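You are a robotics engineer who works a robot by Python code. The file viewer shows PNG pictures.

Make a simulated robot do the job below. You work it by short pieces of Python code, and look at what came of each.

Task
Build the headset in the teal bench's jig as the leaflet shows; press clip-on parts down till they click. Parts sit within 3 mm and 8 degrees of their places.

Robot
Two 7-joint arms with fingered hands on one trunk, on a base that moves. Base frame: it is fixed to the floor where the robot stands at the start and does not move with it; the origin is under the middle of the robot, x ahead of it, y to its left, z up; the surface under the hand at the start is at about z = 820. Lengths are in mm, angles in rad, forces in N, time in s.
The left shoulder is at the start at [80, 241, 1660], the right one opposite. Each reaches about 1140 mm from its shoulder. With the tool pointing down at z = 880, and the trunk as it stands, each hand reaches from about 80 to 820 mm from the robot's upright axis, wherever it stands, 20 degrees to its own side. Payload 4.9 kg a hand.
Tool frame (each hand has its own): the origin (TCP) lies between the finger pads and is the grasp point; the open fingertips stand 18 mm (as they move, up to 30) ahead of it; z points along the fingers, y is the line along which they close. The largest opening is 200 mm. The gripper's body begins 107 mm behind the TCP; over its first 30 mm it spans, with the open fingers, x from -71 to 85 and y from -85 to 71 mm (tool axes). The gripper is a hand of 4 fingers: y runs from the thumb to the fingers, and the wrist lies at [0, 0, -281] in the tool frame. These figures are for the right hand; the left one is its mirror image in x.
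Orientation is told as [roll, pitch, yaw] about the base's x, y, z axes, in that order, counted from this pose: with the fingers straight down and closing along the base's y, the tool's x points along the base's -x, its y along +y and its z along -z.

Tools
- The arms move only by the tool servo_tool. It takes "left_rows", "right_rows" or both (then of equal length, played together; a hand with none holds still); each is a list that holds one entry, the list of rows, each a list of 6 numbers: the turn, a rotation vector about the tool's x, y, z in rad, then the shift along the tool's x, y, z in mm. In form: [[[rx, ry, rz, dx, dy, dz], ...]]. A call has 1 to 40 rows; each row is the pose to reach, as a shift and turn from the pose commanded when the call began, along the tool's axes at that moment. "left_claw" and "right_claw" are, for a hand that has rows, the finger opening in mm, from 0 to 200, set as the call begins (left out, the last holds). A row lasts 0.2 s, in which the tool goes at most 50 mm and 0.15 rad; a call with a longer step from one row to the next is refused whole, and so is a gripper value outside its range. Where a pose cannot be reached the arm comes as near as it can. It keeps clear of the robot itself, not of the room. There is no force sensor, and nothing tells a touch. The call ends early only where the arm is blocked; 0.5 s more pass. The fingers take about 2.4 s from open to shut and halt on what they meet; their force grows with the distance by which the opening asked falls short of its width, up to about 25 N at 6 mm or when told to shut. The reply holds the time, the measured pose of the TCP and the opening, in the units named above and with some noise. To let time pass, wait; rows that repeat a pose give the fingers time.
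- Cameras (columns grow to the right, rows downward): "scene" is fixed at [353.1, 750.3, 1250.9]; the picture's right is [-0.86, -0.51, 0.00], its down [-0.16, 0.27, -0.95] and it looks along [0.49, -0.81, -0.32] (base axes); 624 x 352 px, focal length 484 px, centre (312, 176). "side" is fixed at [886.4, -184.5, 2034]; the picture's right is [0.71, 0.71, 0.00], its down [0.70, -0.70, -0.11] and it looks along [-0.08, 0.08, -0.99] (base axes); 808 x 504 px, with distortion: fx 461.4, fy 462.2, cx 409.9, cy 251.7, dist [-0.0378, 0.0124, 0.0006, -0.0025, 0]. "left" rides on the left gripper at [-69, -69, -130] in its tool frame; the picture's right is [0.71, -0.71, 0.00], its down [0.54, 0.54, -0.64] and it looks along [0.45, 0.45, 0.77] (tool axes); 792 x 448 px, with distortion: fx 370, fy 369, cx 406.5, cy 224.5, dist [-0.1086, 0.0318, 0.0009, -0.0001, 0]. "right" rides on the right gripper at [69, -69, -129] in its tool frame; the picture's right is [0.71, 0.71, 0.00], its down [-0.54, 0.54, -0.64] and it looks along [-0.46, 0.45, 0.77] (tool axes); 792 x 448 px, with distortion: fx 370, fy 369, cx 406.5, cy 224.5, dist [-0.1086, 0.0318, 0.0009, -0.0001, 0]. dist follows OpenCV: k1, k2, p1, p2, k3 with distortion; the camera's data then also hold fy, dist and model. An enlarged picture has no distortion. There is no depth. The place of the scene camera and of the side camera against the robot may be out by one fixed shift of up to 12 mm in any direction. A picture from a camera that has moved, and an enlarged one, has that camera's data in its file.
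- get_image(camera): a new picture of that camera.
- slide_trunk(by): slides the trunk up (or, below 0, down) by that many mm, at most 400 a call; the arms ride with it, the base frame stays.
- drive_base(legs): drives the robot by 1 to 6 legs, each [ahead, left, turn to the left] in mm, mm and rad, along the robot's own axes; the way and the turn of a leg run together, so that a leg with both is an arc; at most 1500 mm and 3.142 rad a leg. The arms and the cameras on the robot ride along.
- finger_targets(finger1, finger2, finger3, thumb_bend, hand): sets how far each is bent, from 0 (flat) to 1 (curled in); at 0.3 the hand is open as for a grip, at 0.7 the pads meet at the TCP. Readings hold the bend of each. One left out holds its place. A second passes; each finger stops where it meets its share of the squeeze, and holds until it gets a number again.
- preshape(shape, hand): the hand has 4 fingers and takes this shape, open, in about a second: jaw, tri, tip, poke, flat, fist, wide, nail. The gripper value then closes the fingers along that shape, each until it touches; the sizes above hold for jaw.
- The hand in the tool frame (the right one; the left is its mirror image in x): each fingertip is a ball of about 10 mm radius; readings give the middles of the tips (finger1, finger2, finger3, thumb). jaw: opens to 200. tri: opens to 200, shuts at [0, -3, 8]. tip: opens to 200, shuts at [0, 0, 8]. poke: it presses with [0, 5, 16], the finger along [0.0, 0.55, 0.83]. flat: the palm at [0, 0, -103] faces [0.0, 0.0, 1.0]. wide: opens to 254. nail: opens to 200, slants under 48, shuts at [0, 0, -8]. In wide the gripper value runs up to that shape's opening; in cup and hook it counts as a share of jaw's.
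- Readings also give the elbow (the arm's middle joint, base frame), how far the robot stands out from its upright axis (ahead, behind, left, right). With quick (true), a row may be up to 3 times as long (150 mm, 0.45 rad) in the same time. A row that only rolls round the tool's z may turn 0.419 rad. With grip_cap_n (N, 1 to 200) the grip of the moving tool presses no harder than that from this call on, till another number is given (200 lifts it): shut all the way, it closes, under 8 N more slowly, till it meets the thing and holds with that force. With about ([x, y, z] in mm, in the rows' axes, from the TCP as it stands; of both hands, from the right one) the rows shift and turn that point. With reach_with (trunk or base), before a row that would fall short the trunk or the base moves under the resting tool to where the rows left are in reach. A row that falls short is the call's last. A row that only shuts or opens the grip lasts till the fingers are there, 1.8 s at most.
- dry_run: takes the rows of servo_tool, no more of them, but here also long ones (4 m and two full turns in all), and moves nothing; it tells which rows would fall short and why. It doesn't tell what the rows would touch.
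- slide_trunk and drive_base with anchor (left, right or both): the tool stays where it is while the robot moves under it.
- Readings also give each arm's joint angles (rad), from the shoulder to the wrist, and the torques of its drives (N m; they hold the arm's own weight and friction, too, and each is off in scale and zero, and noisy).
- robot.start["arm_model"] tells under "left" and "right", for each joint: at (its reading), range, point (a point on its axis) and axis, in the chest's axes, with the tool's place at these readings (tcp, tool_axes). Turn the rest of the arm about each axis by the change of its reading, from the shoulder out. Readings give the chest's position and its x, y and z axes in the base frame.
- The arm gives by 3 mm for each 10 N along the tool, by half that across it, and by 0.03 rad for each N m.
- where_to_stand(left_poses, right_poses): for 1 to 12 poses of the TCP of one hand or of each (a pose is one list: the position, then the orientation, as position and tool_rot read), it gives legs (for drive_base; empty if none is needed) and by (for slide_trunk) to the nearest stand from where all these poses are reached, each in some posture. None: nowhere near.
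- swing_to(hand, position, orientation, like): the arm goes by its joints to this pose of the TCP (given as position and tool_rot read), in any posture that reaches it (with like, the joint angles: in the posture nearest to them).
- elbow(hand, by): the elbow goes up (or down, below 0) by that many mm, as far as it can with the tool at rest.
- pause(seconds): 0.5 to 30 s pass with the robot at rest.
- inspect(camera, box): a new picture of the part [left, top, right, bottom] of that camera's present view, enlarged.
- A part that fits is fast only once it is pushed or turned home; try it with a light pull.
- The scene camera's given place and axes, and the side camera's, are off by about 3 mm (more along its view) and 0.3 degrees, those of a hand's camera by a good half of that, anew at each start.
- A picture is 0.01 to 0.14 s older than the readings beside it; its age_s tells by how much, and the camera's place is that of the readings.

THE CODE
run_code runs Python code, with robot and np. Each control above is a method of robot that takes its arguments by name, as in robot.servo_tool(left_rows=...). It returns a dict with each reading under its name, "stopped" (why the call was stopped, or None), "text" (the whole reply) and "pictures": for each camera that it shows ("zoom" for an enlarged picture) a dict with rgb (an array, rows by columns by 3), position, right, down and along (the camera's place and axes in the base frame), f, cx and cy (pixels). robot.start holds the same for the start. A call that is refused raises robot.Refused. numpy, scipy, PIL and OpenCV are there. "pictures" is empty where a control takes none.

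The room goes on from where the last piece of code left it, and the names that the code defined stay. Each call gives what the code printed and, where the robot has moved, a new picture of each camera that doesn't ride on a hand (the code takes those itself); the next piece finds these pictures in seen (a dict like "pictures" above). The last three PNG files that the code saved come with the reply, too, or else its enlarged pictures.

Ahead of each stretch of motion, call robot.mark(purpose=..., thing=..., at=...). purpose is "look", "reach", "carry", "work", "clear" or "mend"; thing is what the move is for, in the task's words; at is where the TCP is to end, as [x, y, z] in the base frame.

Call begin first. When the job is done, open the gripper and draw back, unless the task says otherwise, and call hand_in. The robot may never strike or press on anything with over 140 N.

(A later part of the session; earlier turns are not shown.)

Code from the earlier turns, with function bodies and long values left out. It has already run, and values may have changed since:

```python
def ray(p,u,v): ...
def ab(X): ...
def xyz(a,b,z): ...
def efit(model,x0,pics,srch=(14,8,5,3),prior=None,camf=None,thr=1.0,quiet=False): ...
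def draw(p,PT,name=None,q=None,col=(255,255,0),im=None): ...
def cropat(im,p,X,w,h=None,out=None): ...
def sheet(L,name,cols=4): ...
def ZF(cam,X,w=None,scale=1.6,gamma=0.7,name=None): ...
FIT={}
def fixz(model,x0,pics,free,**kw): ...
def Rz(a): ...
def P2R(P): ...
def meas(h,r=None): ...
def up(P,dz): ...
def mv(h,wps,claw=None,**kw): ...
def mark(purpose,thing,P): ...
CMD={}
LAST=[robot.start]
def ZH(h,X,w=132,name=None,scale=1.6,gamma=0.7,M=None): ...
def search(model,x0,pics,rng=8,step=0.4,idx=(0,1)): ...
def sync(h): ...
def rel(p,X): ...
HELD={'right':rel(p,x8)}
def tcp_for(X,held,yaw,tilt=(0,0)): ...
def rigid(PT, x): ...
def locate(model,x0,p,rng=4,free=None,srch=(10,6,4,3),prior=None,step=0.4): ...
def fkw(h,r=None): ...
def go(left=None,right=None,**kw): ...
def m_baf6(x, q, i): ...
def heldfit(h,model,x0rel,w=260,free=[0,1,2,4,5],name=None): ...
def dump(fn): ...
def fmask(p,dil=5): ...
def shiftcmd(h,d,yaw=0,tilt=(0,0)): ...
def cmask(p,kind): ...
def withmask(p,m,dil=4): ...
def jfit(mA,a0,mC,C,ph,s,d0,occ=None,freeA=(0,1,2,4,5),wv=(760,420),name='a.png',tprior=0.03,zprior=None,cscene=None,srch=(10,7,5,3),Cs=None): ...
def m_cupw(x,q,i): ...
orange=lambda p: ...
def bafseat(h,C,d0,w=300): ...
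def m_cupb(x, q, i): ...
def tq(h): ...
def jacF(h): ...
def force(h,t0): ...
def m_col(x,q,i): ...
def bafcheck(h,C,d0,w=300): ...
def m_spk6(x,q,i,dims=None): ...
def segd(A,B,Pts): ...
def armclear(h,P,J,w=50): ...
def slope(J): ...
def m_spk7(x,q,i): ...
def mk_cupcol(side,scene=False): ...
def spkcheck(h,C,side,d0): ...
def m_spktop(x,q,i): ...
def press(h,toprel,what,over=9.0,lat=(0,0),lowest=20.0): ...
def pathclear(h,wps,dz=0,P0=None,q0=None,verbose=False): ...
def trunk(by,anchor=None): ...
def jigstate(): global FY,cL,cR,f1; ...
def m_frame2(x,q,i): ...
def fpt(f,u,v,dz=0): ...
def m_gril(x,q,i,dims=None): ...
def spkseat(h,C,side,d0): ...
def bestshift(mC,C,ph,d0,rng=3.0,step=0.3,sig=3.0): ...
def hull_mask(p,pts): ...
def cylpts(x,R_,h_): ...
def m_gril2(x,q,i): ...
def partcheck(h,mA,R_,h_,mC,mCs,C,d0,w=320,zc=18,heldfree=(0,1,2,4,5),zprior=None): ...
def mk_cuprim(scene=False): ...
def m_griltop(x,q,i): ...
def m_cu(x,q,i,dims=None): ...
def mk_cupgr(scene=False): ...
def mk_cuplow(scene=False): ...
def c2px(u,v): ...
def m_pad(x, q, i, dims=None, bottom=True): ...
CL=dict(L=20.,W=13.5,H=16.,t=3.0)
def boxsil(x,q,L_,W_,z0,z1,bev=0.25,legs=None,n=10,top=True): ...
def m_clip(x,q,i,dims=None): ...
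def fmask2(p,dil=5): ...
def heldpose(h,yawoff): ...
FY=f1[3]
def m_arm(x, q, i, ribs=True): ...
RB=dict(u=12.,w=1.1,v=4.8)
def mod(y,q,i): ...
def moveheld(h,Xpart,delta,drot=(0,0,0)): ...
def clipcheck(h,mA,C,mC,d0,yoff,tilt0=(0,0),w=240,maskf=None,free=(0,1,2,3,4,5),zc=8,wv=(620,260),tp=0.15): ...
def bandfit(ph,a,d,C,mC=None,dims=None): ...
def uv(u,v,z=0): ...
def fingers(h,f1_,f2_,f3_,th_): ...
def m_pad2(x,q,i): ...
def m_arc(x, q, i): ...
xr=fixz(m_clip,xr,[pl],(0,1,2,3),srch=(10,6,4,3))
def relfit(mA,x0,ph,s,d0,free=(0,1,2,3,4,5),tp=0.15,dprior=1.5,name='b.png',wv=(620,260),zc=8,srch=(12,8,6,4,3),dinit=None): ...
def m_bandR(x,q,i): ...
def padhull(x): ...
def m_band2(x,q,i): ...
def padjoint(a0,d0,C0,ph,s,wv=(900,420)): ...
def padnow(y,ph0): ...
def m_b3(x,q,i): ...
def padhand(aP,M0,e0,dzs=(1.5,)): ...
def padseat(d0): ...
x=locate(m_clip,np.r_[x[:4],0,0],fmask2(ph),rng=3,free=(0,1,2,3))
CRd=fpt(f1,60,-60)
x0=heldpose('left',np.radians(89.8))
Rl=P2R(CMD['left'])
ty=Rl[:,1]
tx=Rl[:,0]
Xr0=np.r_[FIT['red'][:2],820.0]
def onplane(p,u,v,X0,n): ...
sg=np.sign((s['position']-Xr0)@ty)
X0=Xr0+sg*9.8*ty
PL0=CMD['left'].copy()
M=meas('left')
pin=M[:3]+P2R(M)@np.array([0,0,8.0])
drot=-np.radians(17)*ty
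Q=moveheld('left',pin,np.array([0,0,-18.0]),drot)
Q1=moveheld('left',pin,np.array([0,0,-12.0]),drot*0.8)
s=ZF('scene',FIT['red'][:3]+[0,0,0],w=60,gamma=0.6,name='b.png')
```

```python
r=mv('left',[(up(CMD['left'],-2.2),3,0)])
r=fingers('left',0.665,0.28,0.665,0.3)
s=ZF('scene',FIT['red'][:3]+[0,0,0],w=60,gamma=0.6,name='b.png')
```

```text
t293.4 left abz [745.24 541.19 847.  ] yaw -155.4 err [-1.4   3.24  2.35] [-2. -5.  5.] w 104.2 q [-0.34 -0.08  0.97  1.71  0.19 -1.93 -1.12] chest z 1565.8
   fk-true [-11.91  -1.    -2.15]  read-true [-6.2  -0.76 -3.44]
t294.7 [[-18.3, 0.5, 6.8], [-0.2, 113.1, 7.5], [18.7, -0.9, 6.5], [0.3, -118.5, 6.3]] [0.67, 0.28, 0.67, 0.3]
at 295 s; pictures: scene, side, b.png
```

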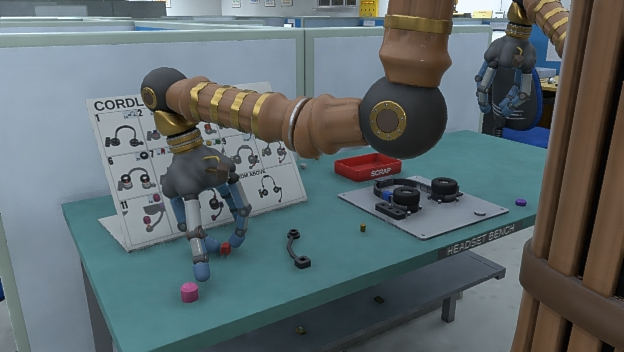

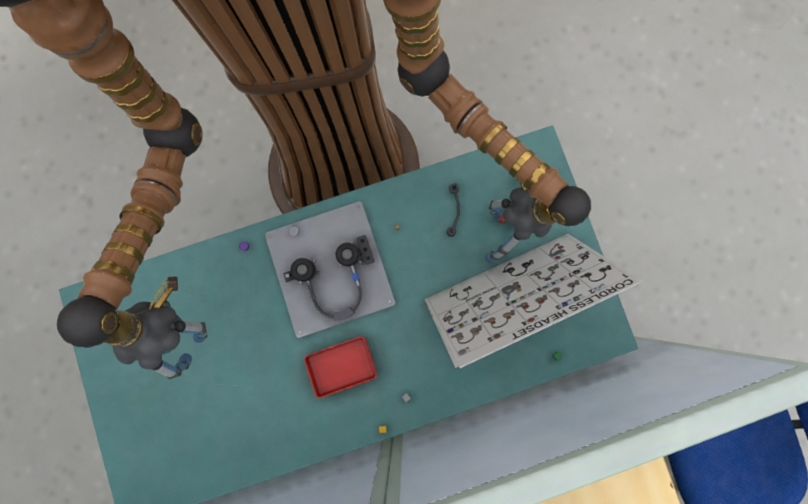

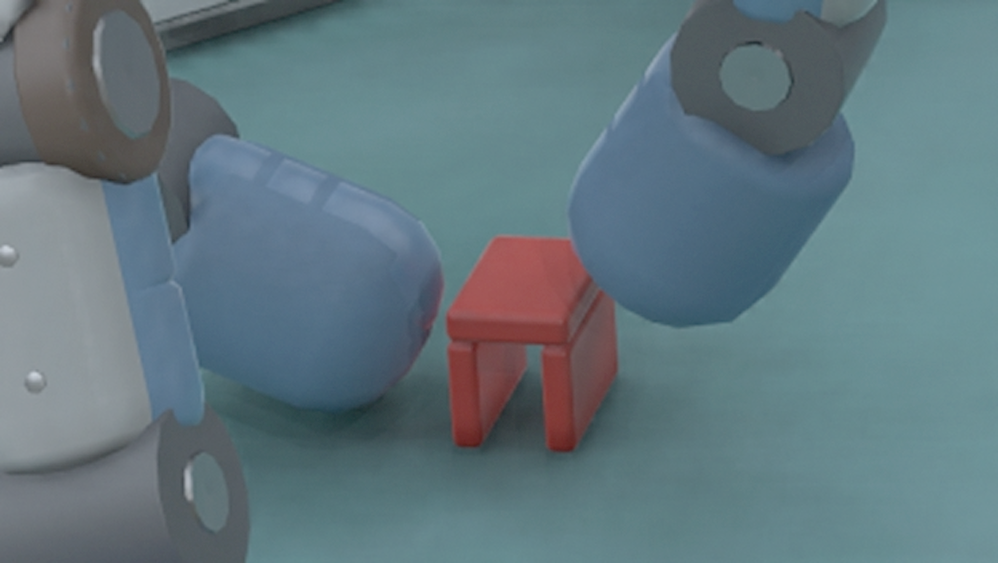

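```python
mark('mend','red clip',up(PL0,-24))
G=up(PL0,-22-1.5); G[:3]+=-0.7*tx
mid=CMD['left']*0.6+G*0.4; mid[:3]+=-1.5*tx+[0,0,1.5]
r=mv('left',[(mid,4,0),(G,4,0)])
ph=fmask2(ZH('left',xr[:3]+[0,0,8],w=240,gamma=0.6))
x=locate(m_clip,np.r_[x[:4],0,0],ph,rng=3,free=(0,1,2,3)); rr=rel(ph,x[:3]); print(rr,np.degrees(x[3]-ph['M'][5])%180)
draw(ph,m_clip(x,ph,0),name='a.png')
s=ZF('scene',FIT['red'][:3]+[0,0,0],w=60,gamma=0.6,name='b.png')
print(LAST[0]['left_fingertips'],LAST[0]['left_bend'],fkw('left'))
```

```text
t299.9 left abz [743.57 536.9  843.1 ] yaw -155.4 err [-2.03  1.39  1.4 ] [0. 4. 6.] w 104.9 q [-0.38 -0.33  0.75  1.9   0.22 -1.66 -0.84] chest z 1565.4
   fk-true [-11.11  -1.51  -2.66]  read-true [-5.94 -2.7  -4.39]
  fit n=44 med=0.28 px inl=0.93
[-1.33  0.3  22.47] 90.81886826947397
[[-18.8, 0.1, 6.4], [-0.2, 113.1, 7.5], [20.4, -0.8, 8.0], [0.3, -118.5, 6.3]] [0.66, 0.28, 0.66, 0.3] [900.5  154.56 844.83  -0.     0.    -2.71]
at 300 s; pictures: scene, side, a.png, b.png
```

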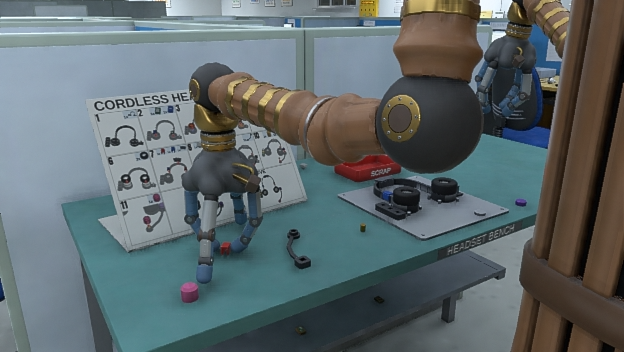

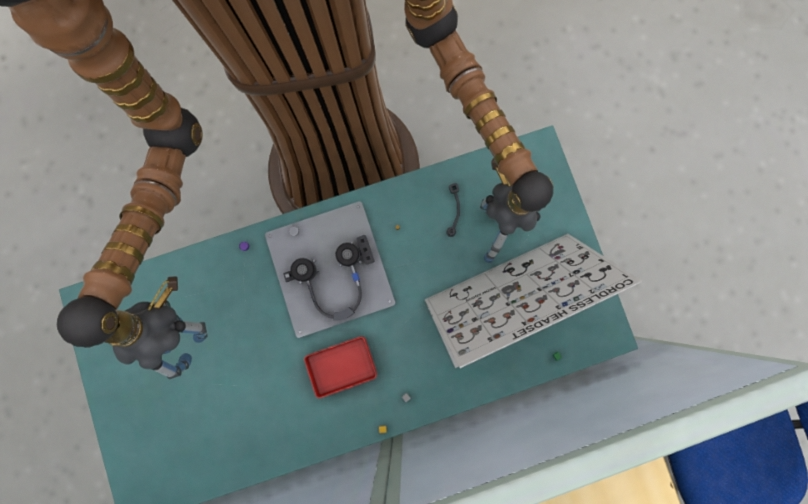

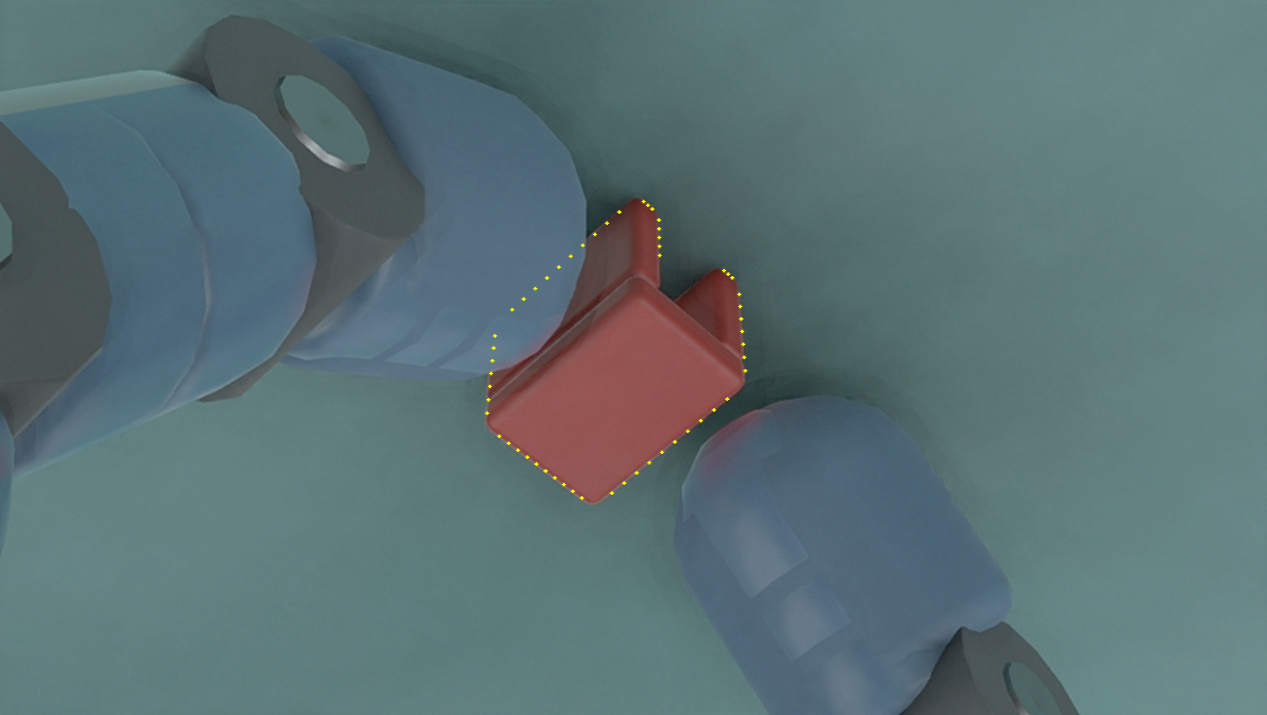

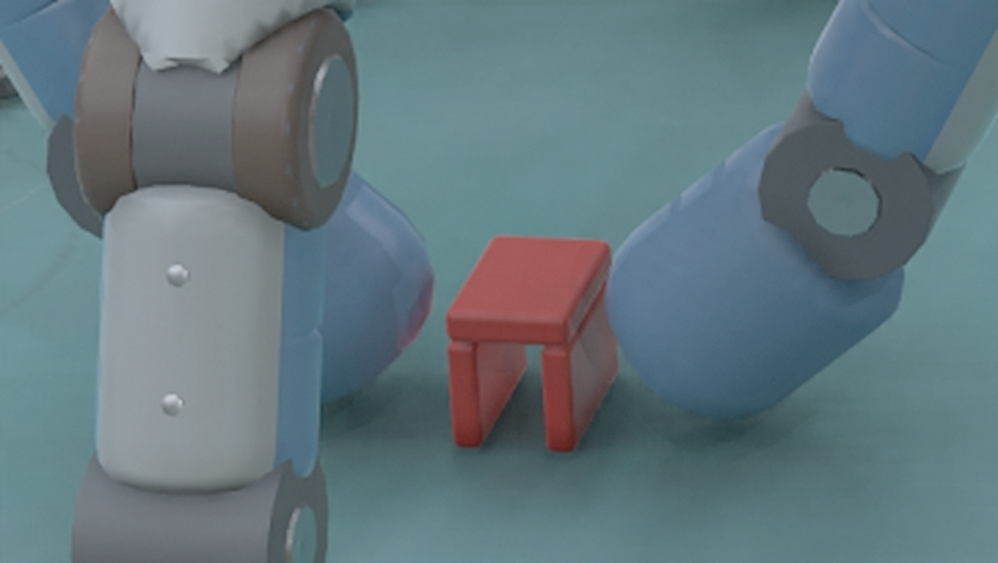

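```python
r=fingers('left',0.70,0.28,0.70,0.3)
s=ZF('scene',FIT['red'][:3]+[0,0,0],w=60,gamma=0.6,name='b.png')
```

```text
t301.2 [[-14.7, -0.5, 9.8], [-0.2, 113.1, 7.5], [16.2, -0.2, 9.8], [0.3, -118.5, 6.3]] [0.67, 0.28, 0.67, 0.3]
at 301 s; pictures: scene, side, b.png
```

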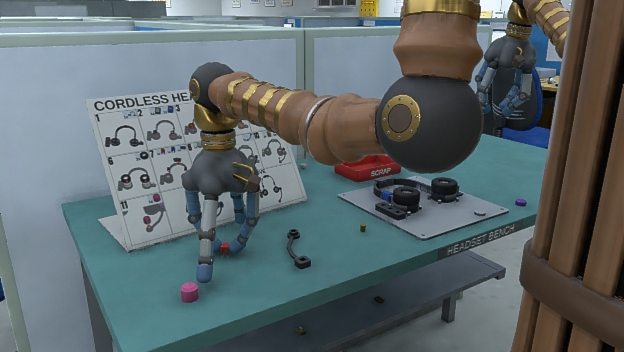

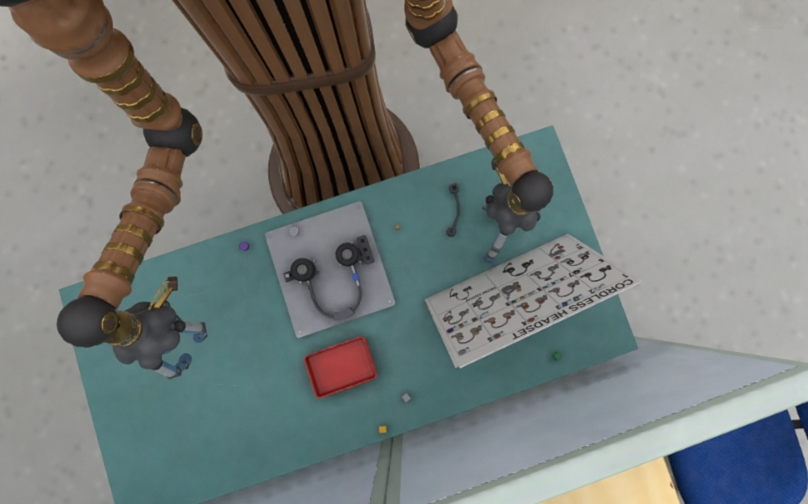

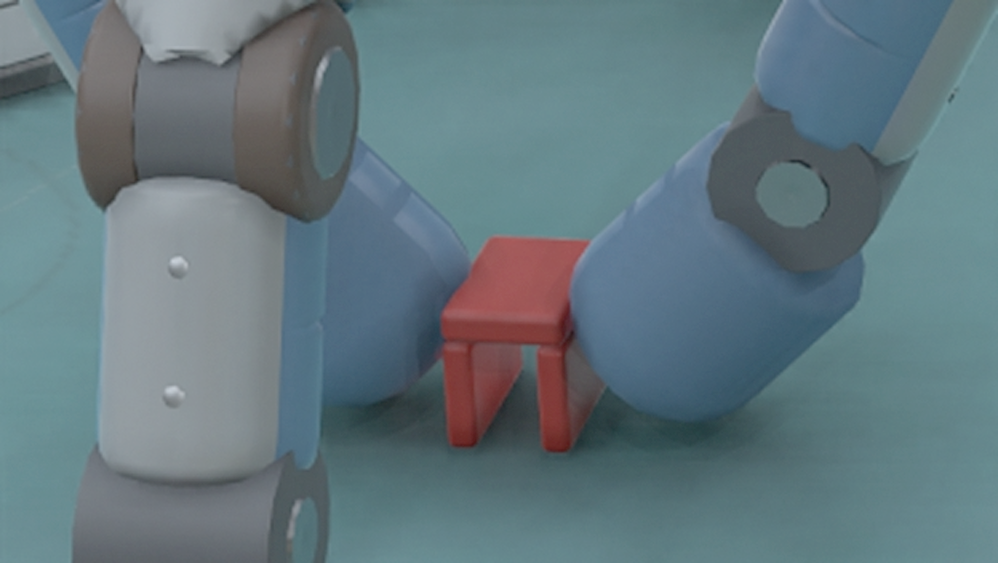

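```python
HELD['left']=np.array([0.3,0.3,22.6])
mark('carry','red clip',CRd+[0,0,30])
r=mv('left',[(up(CMD['left'],15),5,0)])
x0=heldpose('left',np.radians(90))
ph=fmask2(ZH('left',x0[:3],w=240,gamma=0.6))
s=ZF('scene',FIT['red'][:3]+[0,0,10],w=60,gamma=0.6,name='b.png')
x2=locate(m_clip,x0,ph,rng=2,free=(0,1,2,3)); print(rel(ph,x2[:3]),np.degrees(x2[3]-ph['M'][5])%180,np.degrees(x2[4:6]))
draw(ph,m_clip(x2,ph,0),name='a.png')
print(LAST[0]['left_fingertips'],LAST[0]['left_bend'])
```

```text
t302.5 left abz [743.52 535.43 858.1 ] yaw -155.4 err [-2.73  0.09  1.4 ] [0. 4. 6.] w 103.4 q [-0.38 -0.33  0.75  1.93  0.22 -1.69 -0.84] chest z 1565.4
   fk-true [-10.4   -2.95  -1.57]  read-true [-5.99 -4.18 -4.39]
  fit n=33 med=0.17 px inl=1.00
[-1.13 -0.76 25.3 ] 88.60667277804305 [0. 0.]
[[-15.3, -1.6, 9.2], [-0.2, 113.1, 7.5], [16.2, 0.4, 10.6], [0.3, -118.5, 6.3]] [0.67, 0.28, 0.66, 0.3]
at 302 s; pictures: scene, side, b.png, a.png
```

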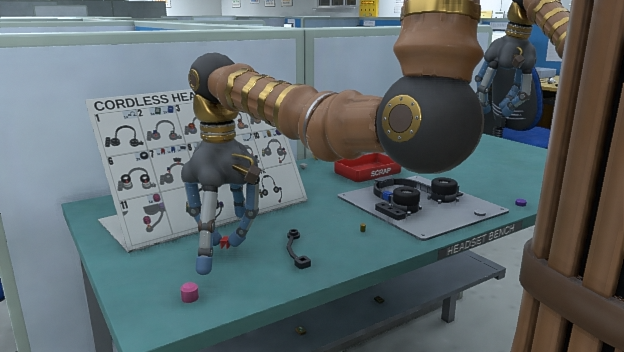

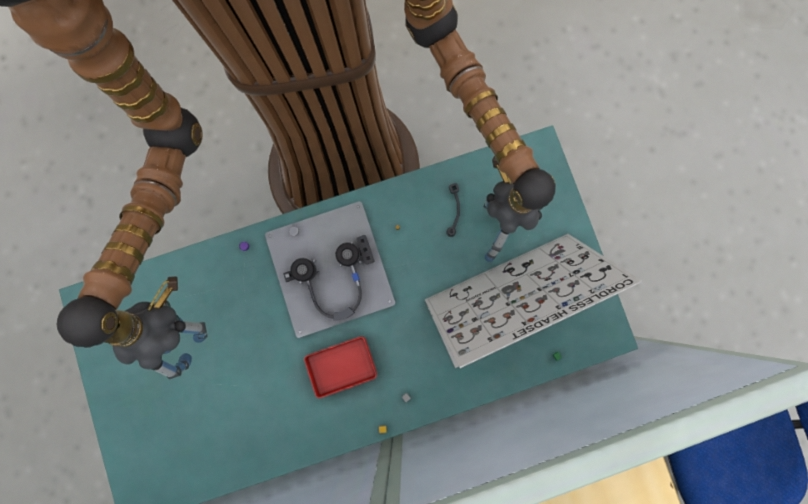

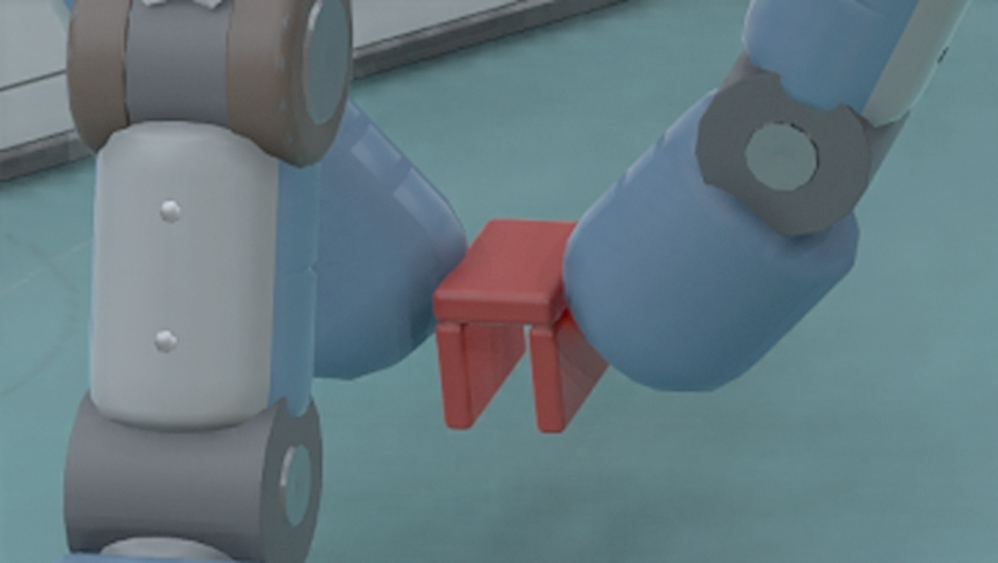

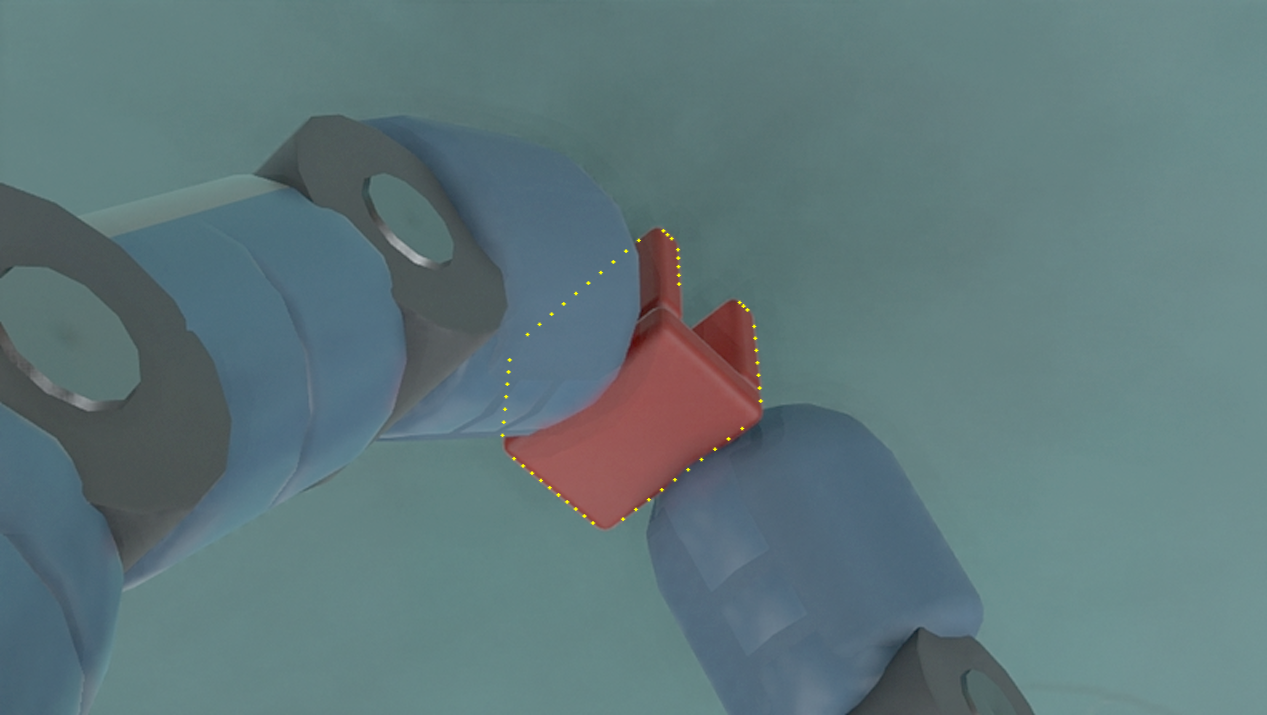

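```python
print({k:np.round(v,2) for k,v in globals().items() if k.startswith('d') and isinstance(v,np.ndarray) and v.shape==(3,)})
HELD['left']=np.array([-0.5,-0.4,24.4]); yoffL=np.radians(89.0)
dL=np.array([-0.5,-5.5,-2.0])
yawT=FY-yoffL
sync('left')
T=tcp_for(CRd-dL+[0,0,5.5],HELD['left'],yawT)
print(np.degrees(yawT),ab(T[:3]))
A=up(CMD['left'],55); A[:3]+=xyz(-8,-25,0)
B=up(T,42); 
wL=[(A,20,25),(B,45,22),(T,10,0)]
q=pathclear('left',wL)
mark('carry','red clip',T)
r=mv('left',wL)
a_,dL,ph,s=clipcheck('left',m_clip,CRd,m_arm,dL,yoffL)
bandfit(ph,a_,dL,CRd);
```

```text
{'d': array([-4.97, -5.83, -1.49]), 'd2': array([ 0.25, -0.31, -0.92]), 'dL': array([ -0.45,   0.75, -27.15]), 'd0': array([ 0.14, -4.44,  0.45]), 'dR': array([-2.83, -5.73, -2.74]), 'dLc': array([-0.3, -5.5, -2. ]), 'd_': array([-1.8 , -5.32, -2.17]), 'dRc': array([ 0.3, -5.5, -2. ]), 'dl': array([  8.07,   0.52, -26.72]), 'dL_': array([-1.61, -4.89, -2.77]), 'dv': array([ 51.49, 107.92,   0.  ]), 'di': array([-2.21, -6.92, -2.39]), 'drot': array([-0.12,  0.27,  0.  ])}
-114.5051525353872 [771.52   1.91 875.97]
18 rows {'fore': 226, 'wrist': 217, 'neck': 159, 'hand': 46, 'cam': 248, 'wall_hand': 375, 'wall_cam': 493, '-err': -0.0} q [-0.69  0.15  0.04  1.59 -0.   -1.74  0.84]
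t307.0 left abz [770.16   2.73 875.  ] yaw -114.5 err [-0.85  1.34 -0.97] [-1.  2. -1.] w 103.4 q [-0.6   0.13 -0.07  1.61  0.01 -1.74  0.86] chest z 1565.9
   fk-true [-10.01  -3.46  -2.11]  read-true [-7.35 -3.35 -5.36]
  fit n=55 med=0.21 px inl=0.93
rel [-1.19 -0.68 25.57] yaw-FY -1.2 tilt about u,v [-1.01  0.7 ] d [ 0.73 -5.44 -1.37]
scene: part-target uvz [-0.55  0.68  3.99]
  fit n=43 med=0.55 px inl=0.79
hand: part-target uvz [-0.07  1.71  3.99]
at 307 s; pictures: scene, side, b.png, a.png
```

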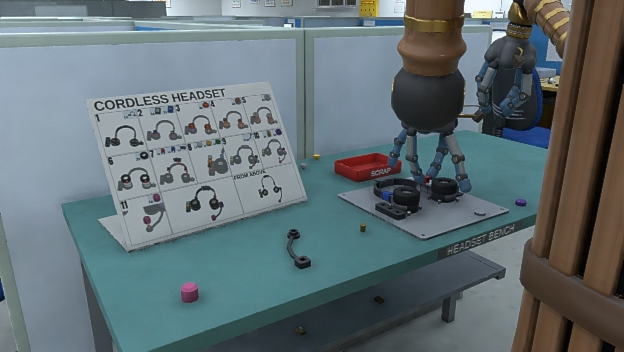

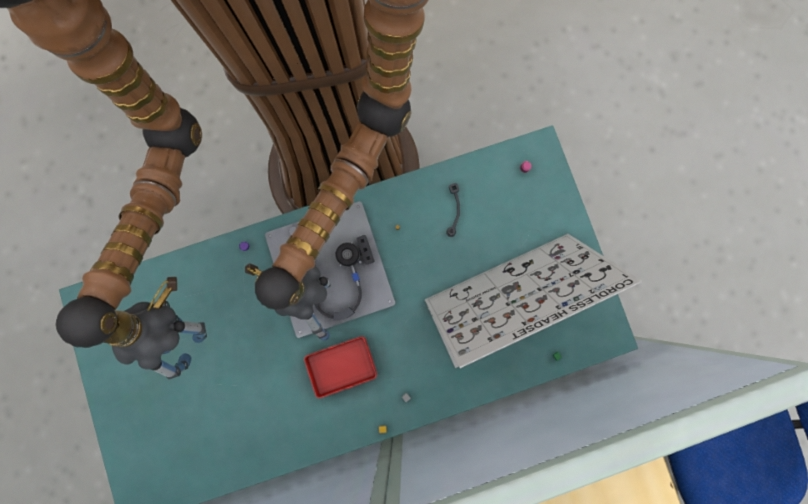

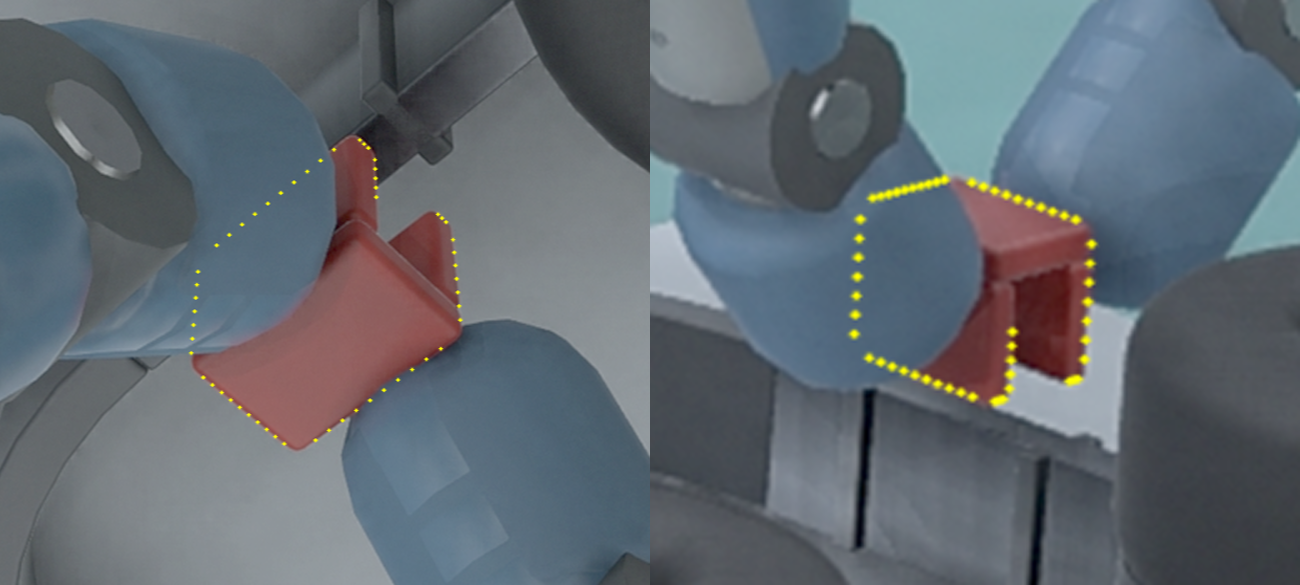

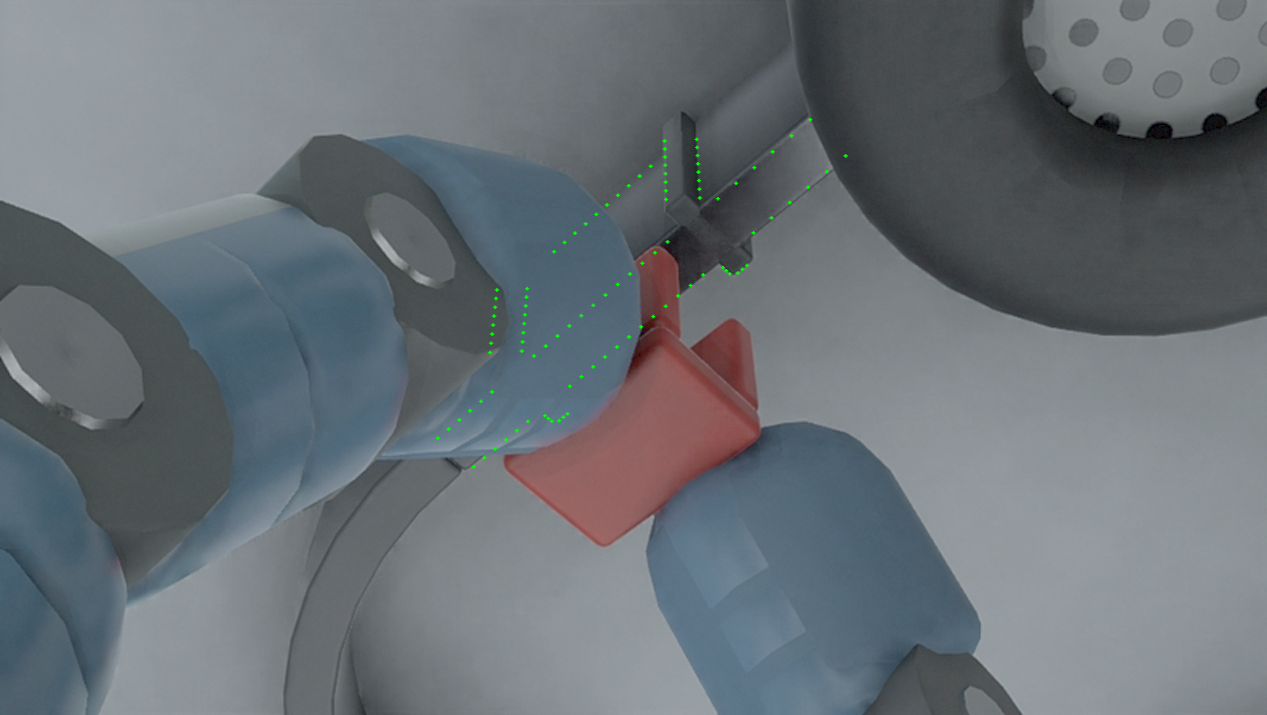

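```python
def boxhull(x,L_,W_,z0,z1):
    pts=np.array([[i*L_/2,j*W_/2,k] for i in (1,-1) for j in (1,-1) for k in (z0,z1)]); return rigid((pts,pts*0),x)[0]
def cliphull(x): return boxhull(x,CL['L'],CL['W'],0,CL['H'])
def joint(mA,a0,hullA,mC,C0,ph,s,d0,wv=(620,260),tp=0.08,Cp=2.0,dp=3.0,srch=(10,8,6,4,3),freeA=(0,1,2,3,4,5),zc=4,name='a.png',Cref=None,t0=(0,0),sB=None,phB=None):
    a0=np.array(a0,float); C0=np.array(C0,float)[:3]; Cref=C0 if Cref is None else Cref; fa=list(freeA); n=len(fa)
    phB=withmask(phB or ph,hull_mask(phB or ph,hullA(a0)),3); sB=withmask(sB or s,hull_mask(sB or s,hullA(np.r_[a0[:3]+d0,a0[3:]])),2)
    def un(y): a=a0.copy(); a[fa]=y[:n]; return a,y[n:n+3].copy(),y[n+3:n+6]
    def mod(y,q,i):
        a,C,d=un(y)
        if i==0: return mA(a,q,i)
        if i==1: a[:3]+=d; return mA(a,q,i)
        if i==2: return mC(np.r_[C-d,FY],q,i)
        return mC(np.r_[C,FY],q,i)
    def pri(y):
        a,C,d=un(y); return np.r_[(a[4:6]-t0)/tp,(C-Cref)/Cp,(d-d0)/dp]
    y=efit(mod,np.r_[a0[fa],C0,d0],[ph,s,phB,sB],srch=srch,prior=pri)
    a,C,d=un(y); e=Rz(FY).T@(a[:3]+d-C)
    print('part-target uvz',e,'| C-ref',Rz(FY).T@(C-Cref),'d',d,'yaw %.1f'%np.degrees(a[3]-FY),'tilt u,v',np.degrees(Rz(FY).T@np.r_[a[4:6],0])[:2],'rel',rel(ph,a[:3]))
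    i1=draw(ph,mod(y,ph,2),col=(0,255,0),im=draw(ph,mod(y,ph,0))); i2=draw(s,mod(y,s,3),col=(0,255,0),im=draw(s,mod(y,s,1)))
    sheet([cropat(i1,ph,a[:3]+[0,0,zc],wv[0],wv[0]*.9,750),cropat(i2,s,C+[0,0,zc],wv[1],wv[1]*.9,750)],name,2)
    return a,C,d,e
xb,_=bandfit(ph,a_,dL,CRd)
Cs=fixz(m_arm,np.r_[CRd,FY],[withmask(s,hull_mask(s,cliphull(np.r_[a_[:3]+dL,a_[3:]])),2)],(0,1),srch=(6,4,3)); print(Rz(FY).T@(Cs[:3]-CRd))
a2,C2,d2,e2=joint(m_clip,a_,cliphull,m_arm,Cs[:3],ph,s,(dL+Cs[:3]-xb[:3])/2,Cref=CRd,wv=(700,300))
```

```text
fit n=43 med=0.55 px inl=0.79
hand: part-target uvz [-0.07  1.71  3.99]
  fit n=72 med=0.49 px inl=0.85
[-2.82  2.13  0.  ]
  fit n=150 med=0.39 px inl=0.86
part-target uvz [0.74 0.16 4.77] | C-ref [-1.14  0.33 -0.86] d [ 0.73 -5.71 -1.38] yaw -1.2 tilt u,v [-0.99  0.74] rel [-1.14 -0.64 25.65]
at 307 s; pictures: a.png
```

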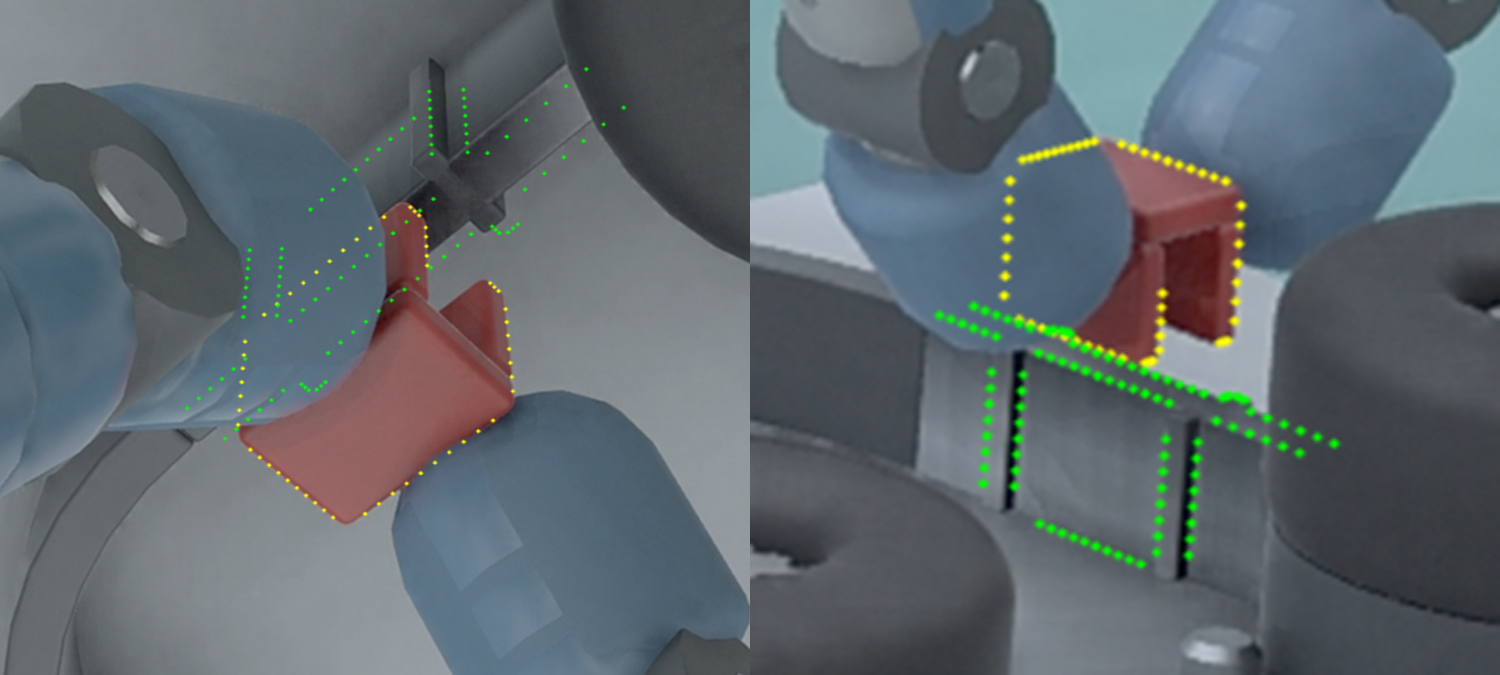

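```python
def cross2(eh,ch,es,cs):
    """two rays e+s*dir -> midpoint, gap"""
    ch=ch/np.linalg.norm(ch); cs=cs/np.linalg.norm(cs)
    st=np.linalg.lstsq(np.c_[ch,-cs],es-eh,rcond=None)[0]; A=eh+st[0]*ch; B=es+st[1]*cs
    return (A+B)/2,np.linalg.norm(A-B)
def lat2(mC,X,p,rng=2.0,srch=(6,4,3),step=0.25):
    """fit the model's shift across the line of sight"""
    e1,e2=np.array(p['right']),np.array(p['down']); X=np.array(X,float)
    f=lambda y,q,i: mC(np.r_[X[:3]+y[0]*e1+y[1]*e2,X[3:]],q,i)
    y=search(f,np.zeros(2),[p],rng=rng,step=step); y=efit(f,y,[p],srch=srch)
    return np.r_[X[:3]+y[0]*e1+y[1]*e2,X[3:]]
def offs(mA,a,d,hullA,mC,C,ph,s,wv=(700,300),zc=4,phB=None,sB=None,rngh=2.5,rngs=1.5,yawC=None):
    aS=np.r_[a[:3]+d,a[3:]]; phB=phB or ph; sB=sB or s; yawC=FY if yawC is None else yawC
    Ch=lat2(mC,np.r_[C-d,yawC],withmask(phB,hull_mask(phB,hullA(a)),3),rng=rngh,srch=(8,6,4,3))
    Cs=lat2(mC,np.r_[C,yawC],withmask(sB,hull_mask(sB,hullA(aS)),2),rng=rngs)
    e,gap=cross2(a[:3]-Ch[:3],a[:3]-ph['position'],aS[:3]-Cs[:3],aS[:3]-s['position'])
    U=Rz(FY).T; print('part-target uvz',U@e,'gap %.2f'%gap,'| hand',U@(a[:3]-Ch[:3]),'scene',U@(aS[:3]-Cs[:3]))
    i1=draw(phB,mC(Ch,phB,0),col=(0,255,0),im=draw(phB,mA(a,phB,0))); i2=draw(sB,mC(Cs,sB,1),col=(0,255,0),im=draw(sB,mA(aS,sB,1)))
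    sheet([cropat(i1,phB,a[:3]+[0,0,zc],wv[0],wv[0]*.9,750),cropat(i2,sB,C+[0,0,zc],wv[1],wv[1]*.9,750)],'a.png',2)
    return e
e=offs(m_clip,a_,dL,cliphull,m_arm,CRd,ph,s)
HELD['left']=rel(ph,a_[:3]); yoffL=a_[3]-ph['M'][5]
if np.abs(Rz(FY).T@e-[-0.4,1.3,5.2]).max()<1:
    F0=fkw('left'); t0L=tq('left')
    r=mv('left',[(moveheld('left',a_,-e+[0,0,2.0],(0,0,np.radians(1.0))),3,0)])
    print('fk',Rz(FY).T@(fkw('left')-F0)[:3])
    a_,dL,ph,s=clipcheck('left',m_clip,CRd,m_arm,dL,yoffL)
    e=offs(m_clip,a_,dL,cliphull,m_arm,CRd,ph,s)
```

```text
fit n=43 med=0.47 px inl=0.79
  fit n=73 med=0.44 px inl=0.86
part-target uvz [-0.42  1.28  5.25] gap 0.30 | hand [-0.29  1.46  4.61] scene [0.07 0.93 5.13]
t307.7 left abz [770.25   0.99 873.1 ] yaw -113.7 err [-1.37  1.05  0.38] [ 2.  1. -4.] w 103.4 q [-0.6   0.13 -0.07  1.6   0.01 -1.74  0.87] chest z 1565.9
   fk-true [-11.17  -2.8   -1.58]  read-true [-7.69 -3.84 -4.02]
fk [-0.75 -0.59 -2.71]
  fit n=55 med=0.25 px inl=0.96
rel [-1.54 -0.8  25.38] yaw-FY -1.3 tilt about u,v [-2.3   0.73] d [ 0.58 -5.19 -2.32]
scene: part-target uvz [-0.85 -1.19  1.33]
  fit n=41 med=0.58 px inl=0.73
  fit n=61 med=0.36 px inl=0.87
part-target uvz [-1.17 -0.1   2.81] gap 0.27 | hand [-0.98  0.15  2.07] scene [-0.23 -0.95  2.46]
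at 308 s; pictures: scene, side, b.png, a.png
```

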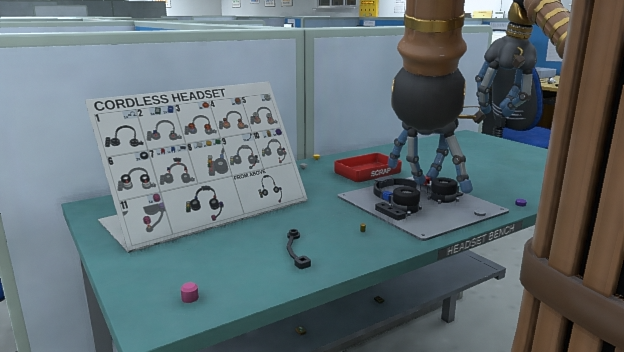

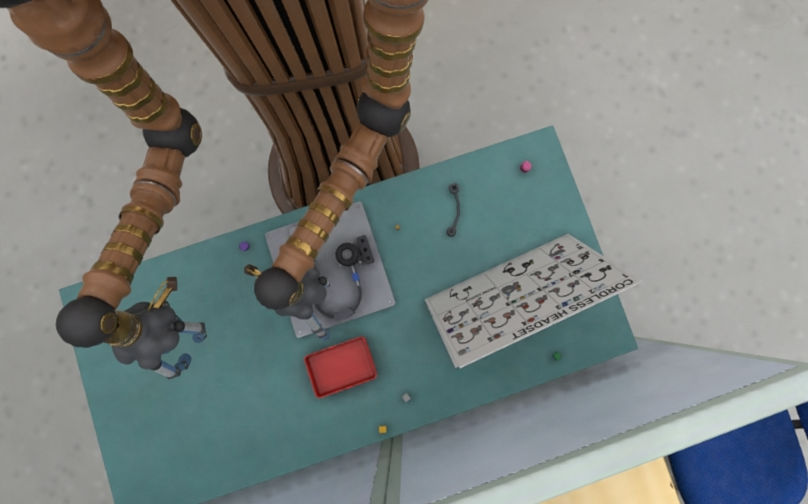

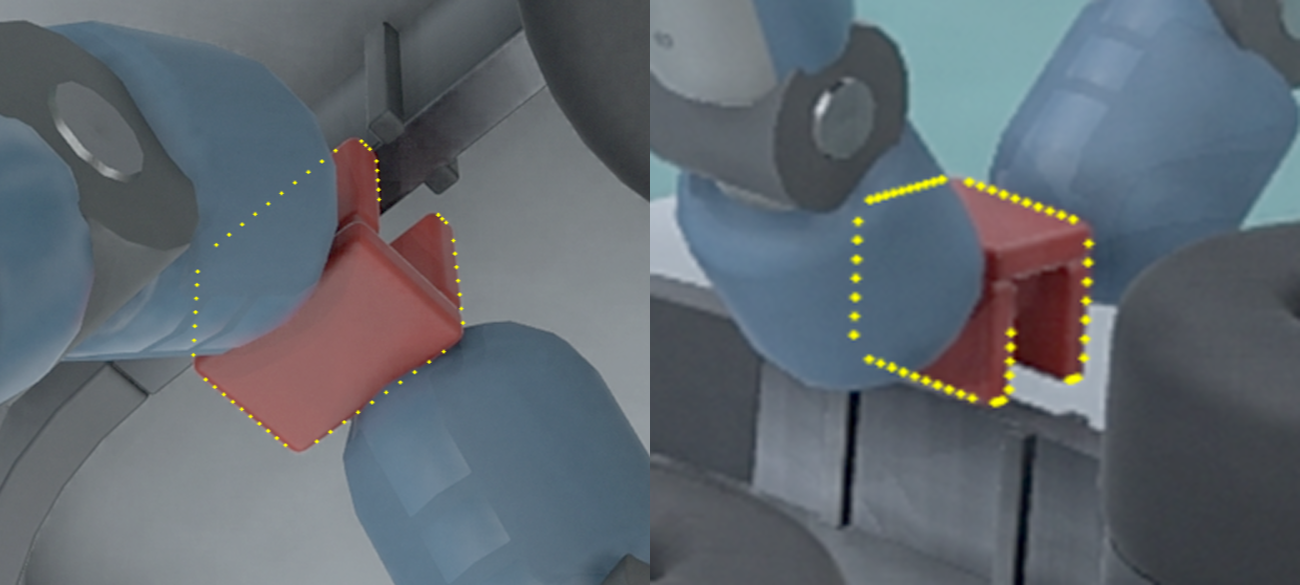

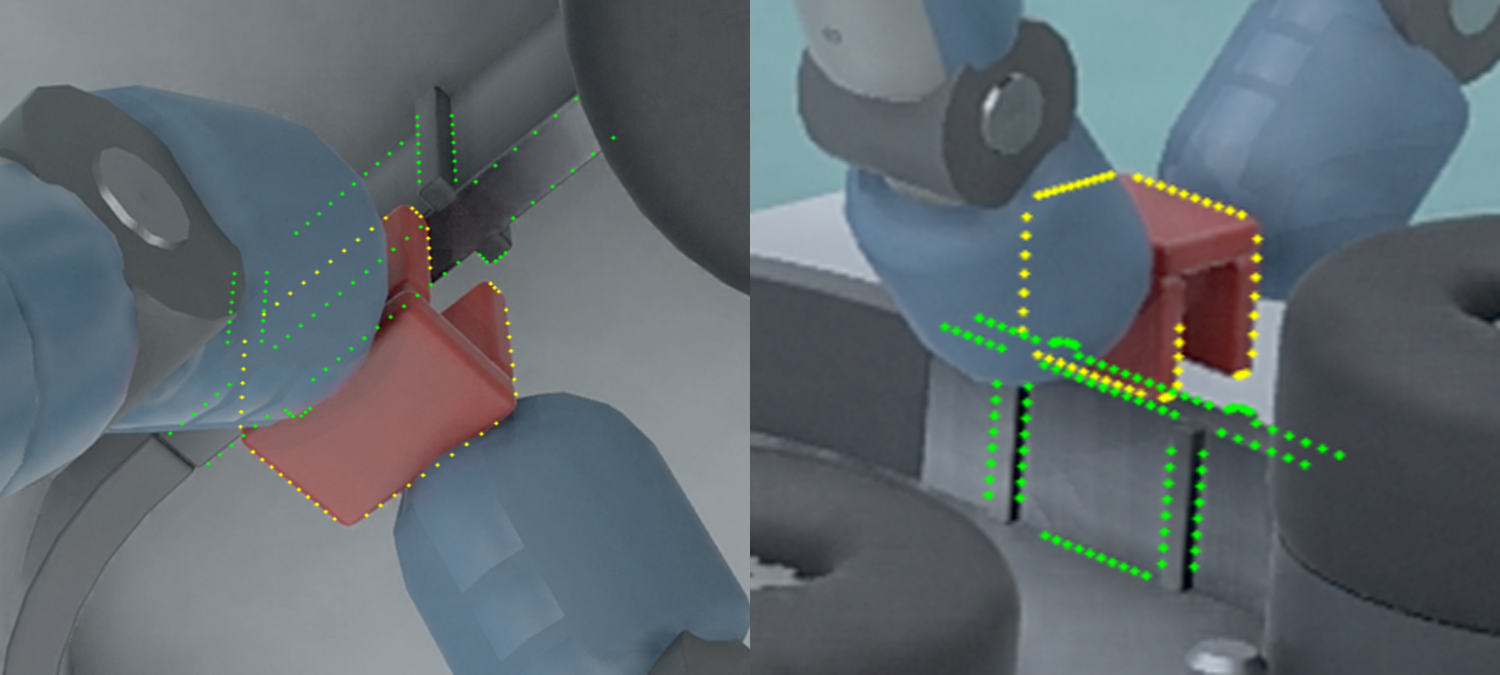

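```python
print(RB)
F0=fkw('left')
r=mv('left',[(shiftcmd('left',uv(1.4,0.1,-1.8)),3,0)])
print('fk',Rz(FY).T@(fkw('left')-F0)[:3])
a_,dL,ph,s=clipcheck('left',m_clip,CRd,m_arm,dL,yoffL)
e=offs(m_clip,a_,dL,cliphull,m_arm,CRd,ph,s); eu=Rz(FY).T@e
if abs(eu[0])<0.8 and abs(eu[1])<0.6:
    F0=fkw('left'); t0L=tq('left')
    r=mv('left',[(shiftcmd('left',uv(-eu[0]*0.5,-eu[1]*0.5,-6)),2.5,0)])
    print('fk',Rz(FY).T@(fkw('left')-F0)[:3],force('left',t0L))
    a_,dL,ph,s=clipcheck('left',m_clip,CRd,m_arm,dL,yoffL)
```

```text
{'u': np.float64(12.072259425215169), 'w': np.float64(1.1893688793196269), 'v': np.float64(4.580884858764737)}
t308.1 left abz [772.44   1.52 869.9 ] yaw -113.7 err [-0.48  1.07 -1.02] [ 2.  1. -4.] w 103.4 q [-0.6   0.14 -0.07  1.6   0.01 -1.73  0.87] chest z 1565.9
   fk-true [-11.08  -3.46  -1.13]  read-true [-6.89 -3.43 -5.42]
fk [ 1.48 -0.56 -1.35]
  fit n=55 med=0.19 px inl=0.96
rel [-1.75 -0.93 25.1 ] yaw-FY -1.3 tilt about u,v [-2.53  0.56] d [-0.07 -5.74 -1.38]
scene: part-target uvz [ 0.88 -1.69 -0.64]
  fit n=40 med=0.54 px inl=0.72
  fit n=51 med=0.36 px inl=0.73
part-target uvz [ 0.21 -0.24  0.97] gap 0.31 | hand [0.42 0.03 0.14] scene [ 1.49 -1.44  0.46]
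t309.2 left abz [772.49   3.44 864.5 ] yaw -113.7 err [ 0.47  2.61 -0.42] [-0.  2. -4.] w 103.4 q [-0.6   0.13 -0.07  1.59  0.01 -1.72  0.87] chest z 1565.9
   fk-true [-12.    -2.18  -1.84]  read-true [-6.73 -1.63 -4.82]
fk [-1.01  1.42 -6.71] (np.float64(-0.4337509836829297), array([-0.93, -1.27, -1.04]))
  fit n=57 med=0.34 px inl=0.93
rel [-1.78 -0.5  26.04] yaw-FY -0.6 tilt about u,v [-4.41  1.27] d [-1.02 -6.15 -1.58]
scene: part-target uvz [ 0.7  -0.61 -7.19]
at 309 s; pictures: scene, side, a.png, b.png
```

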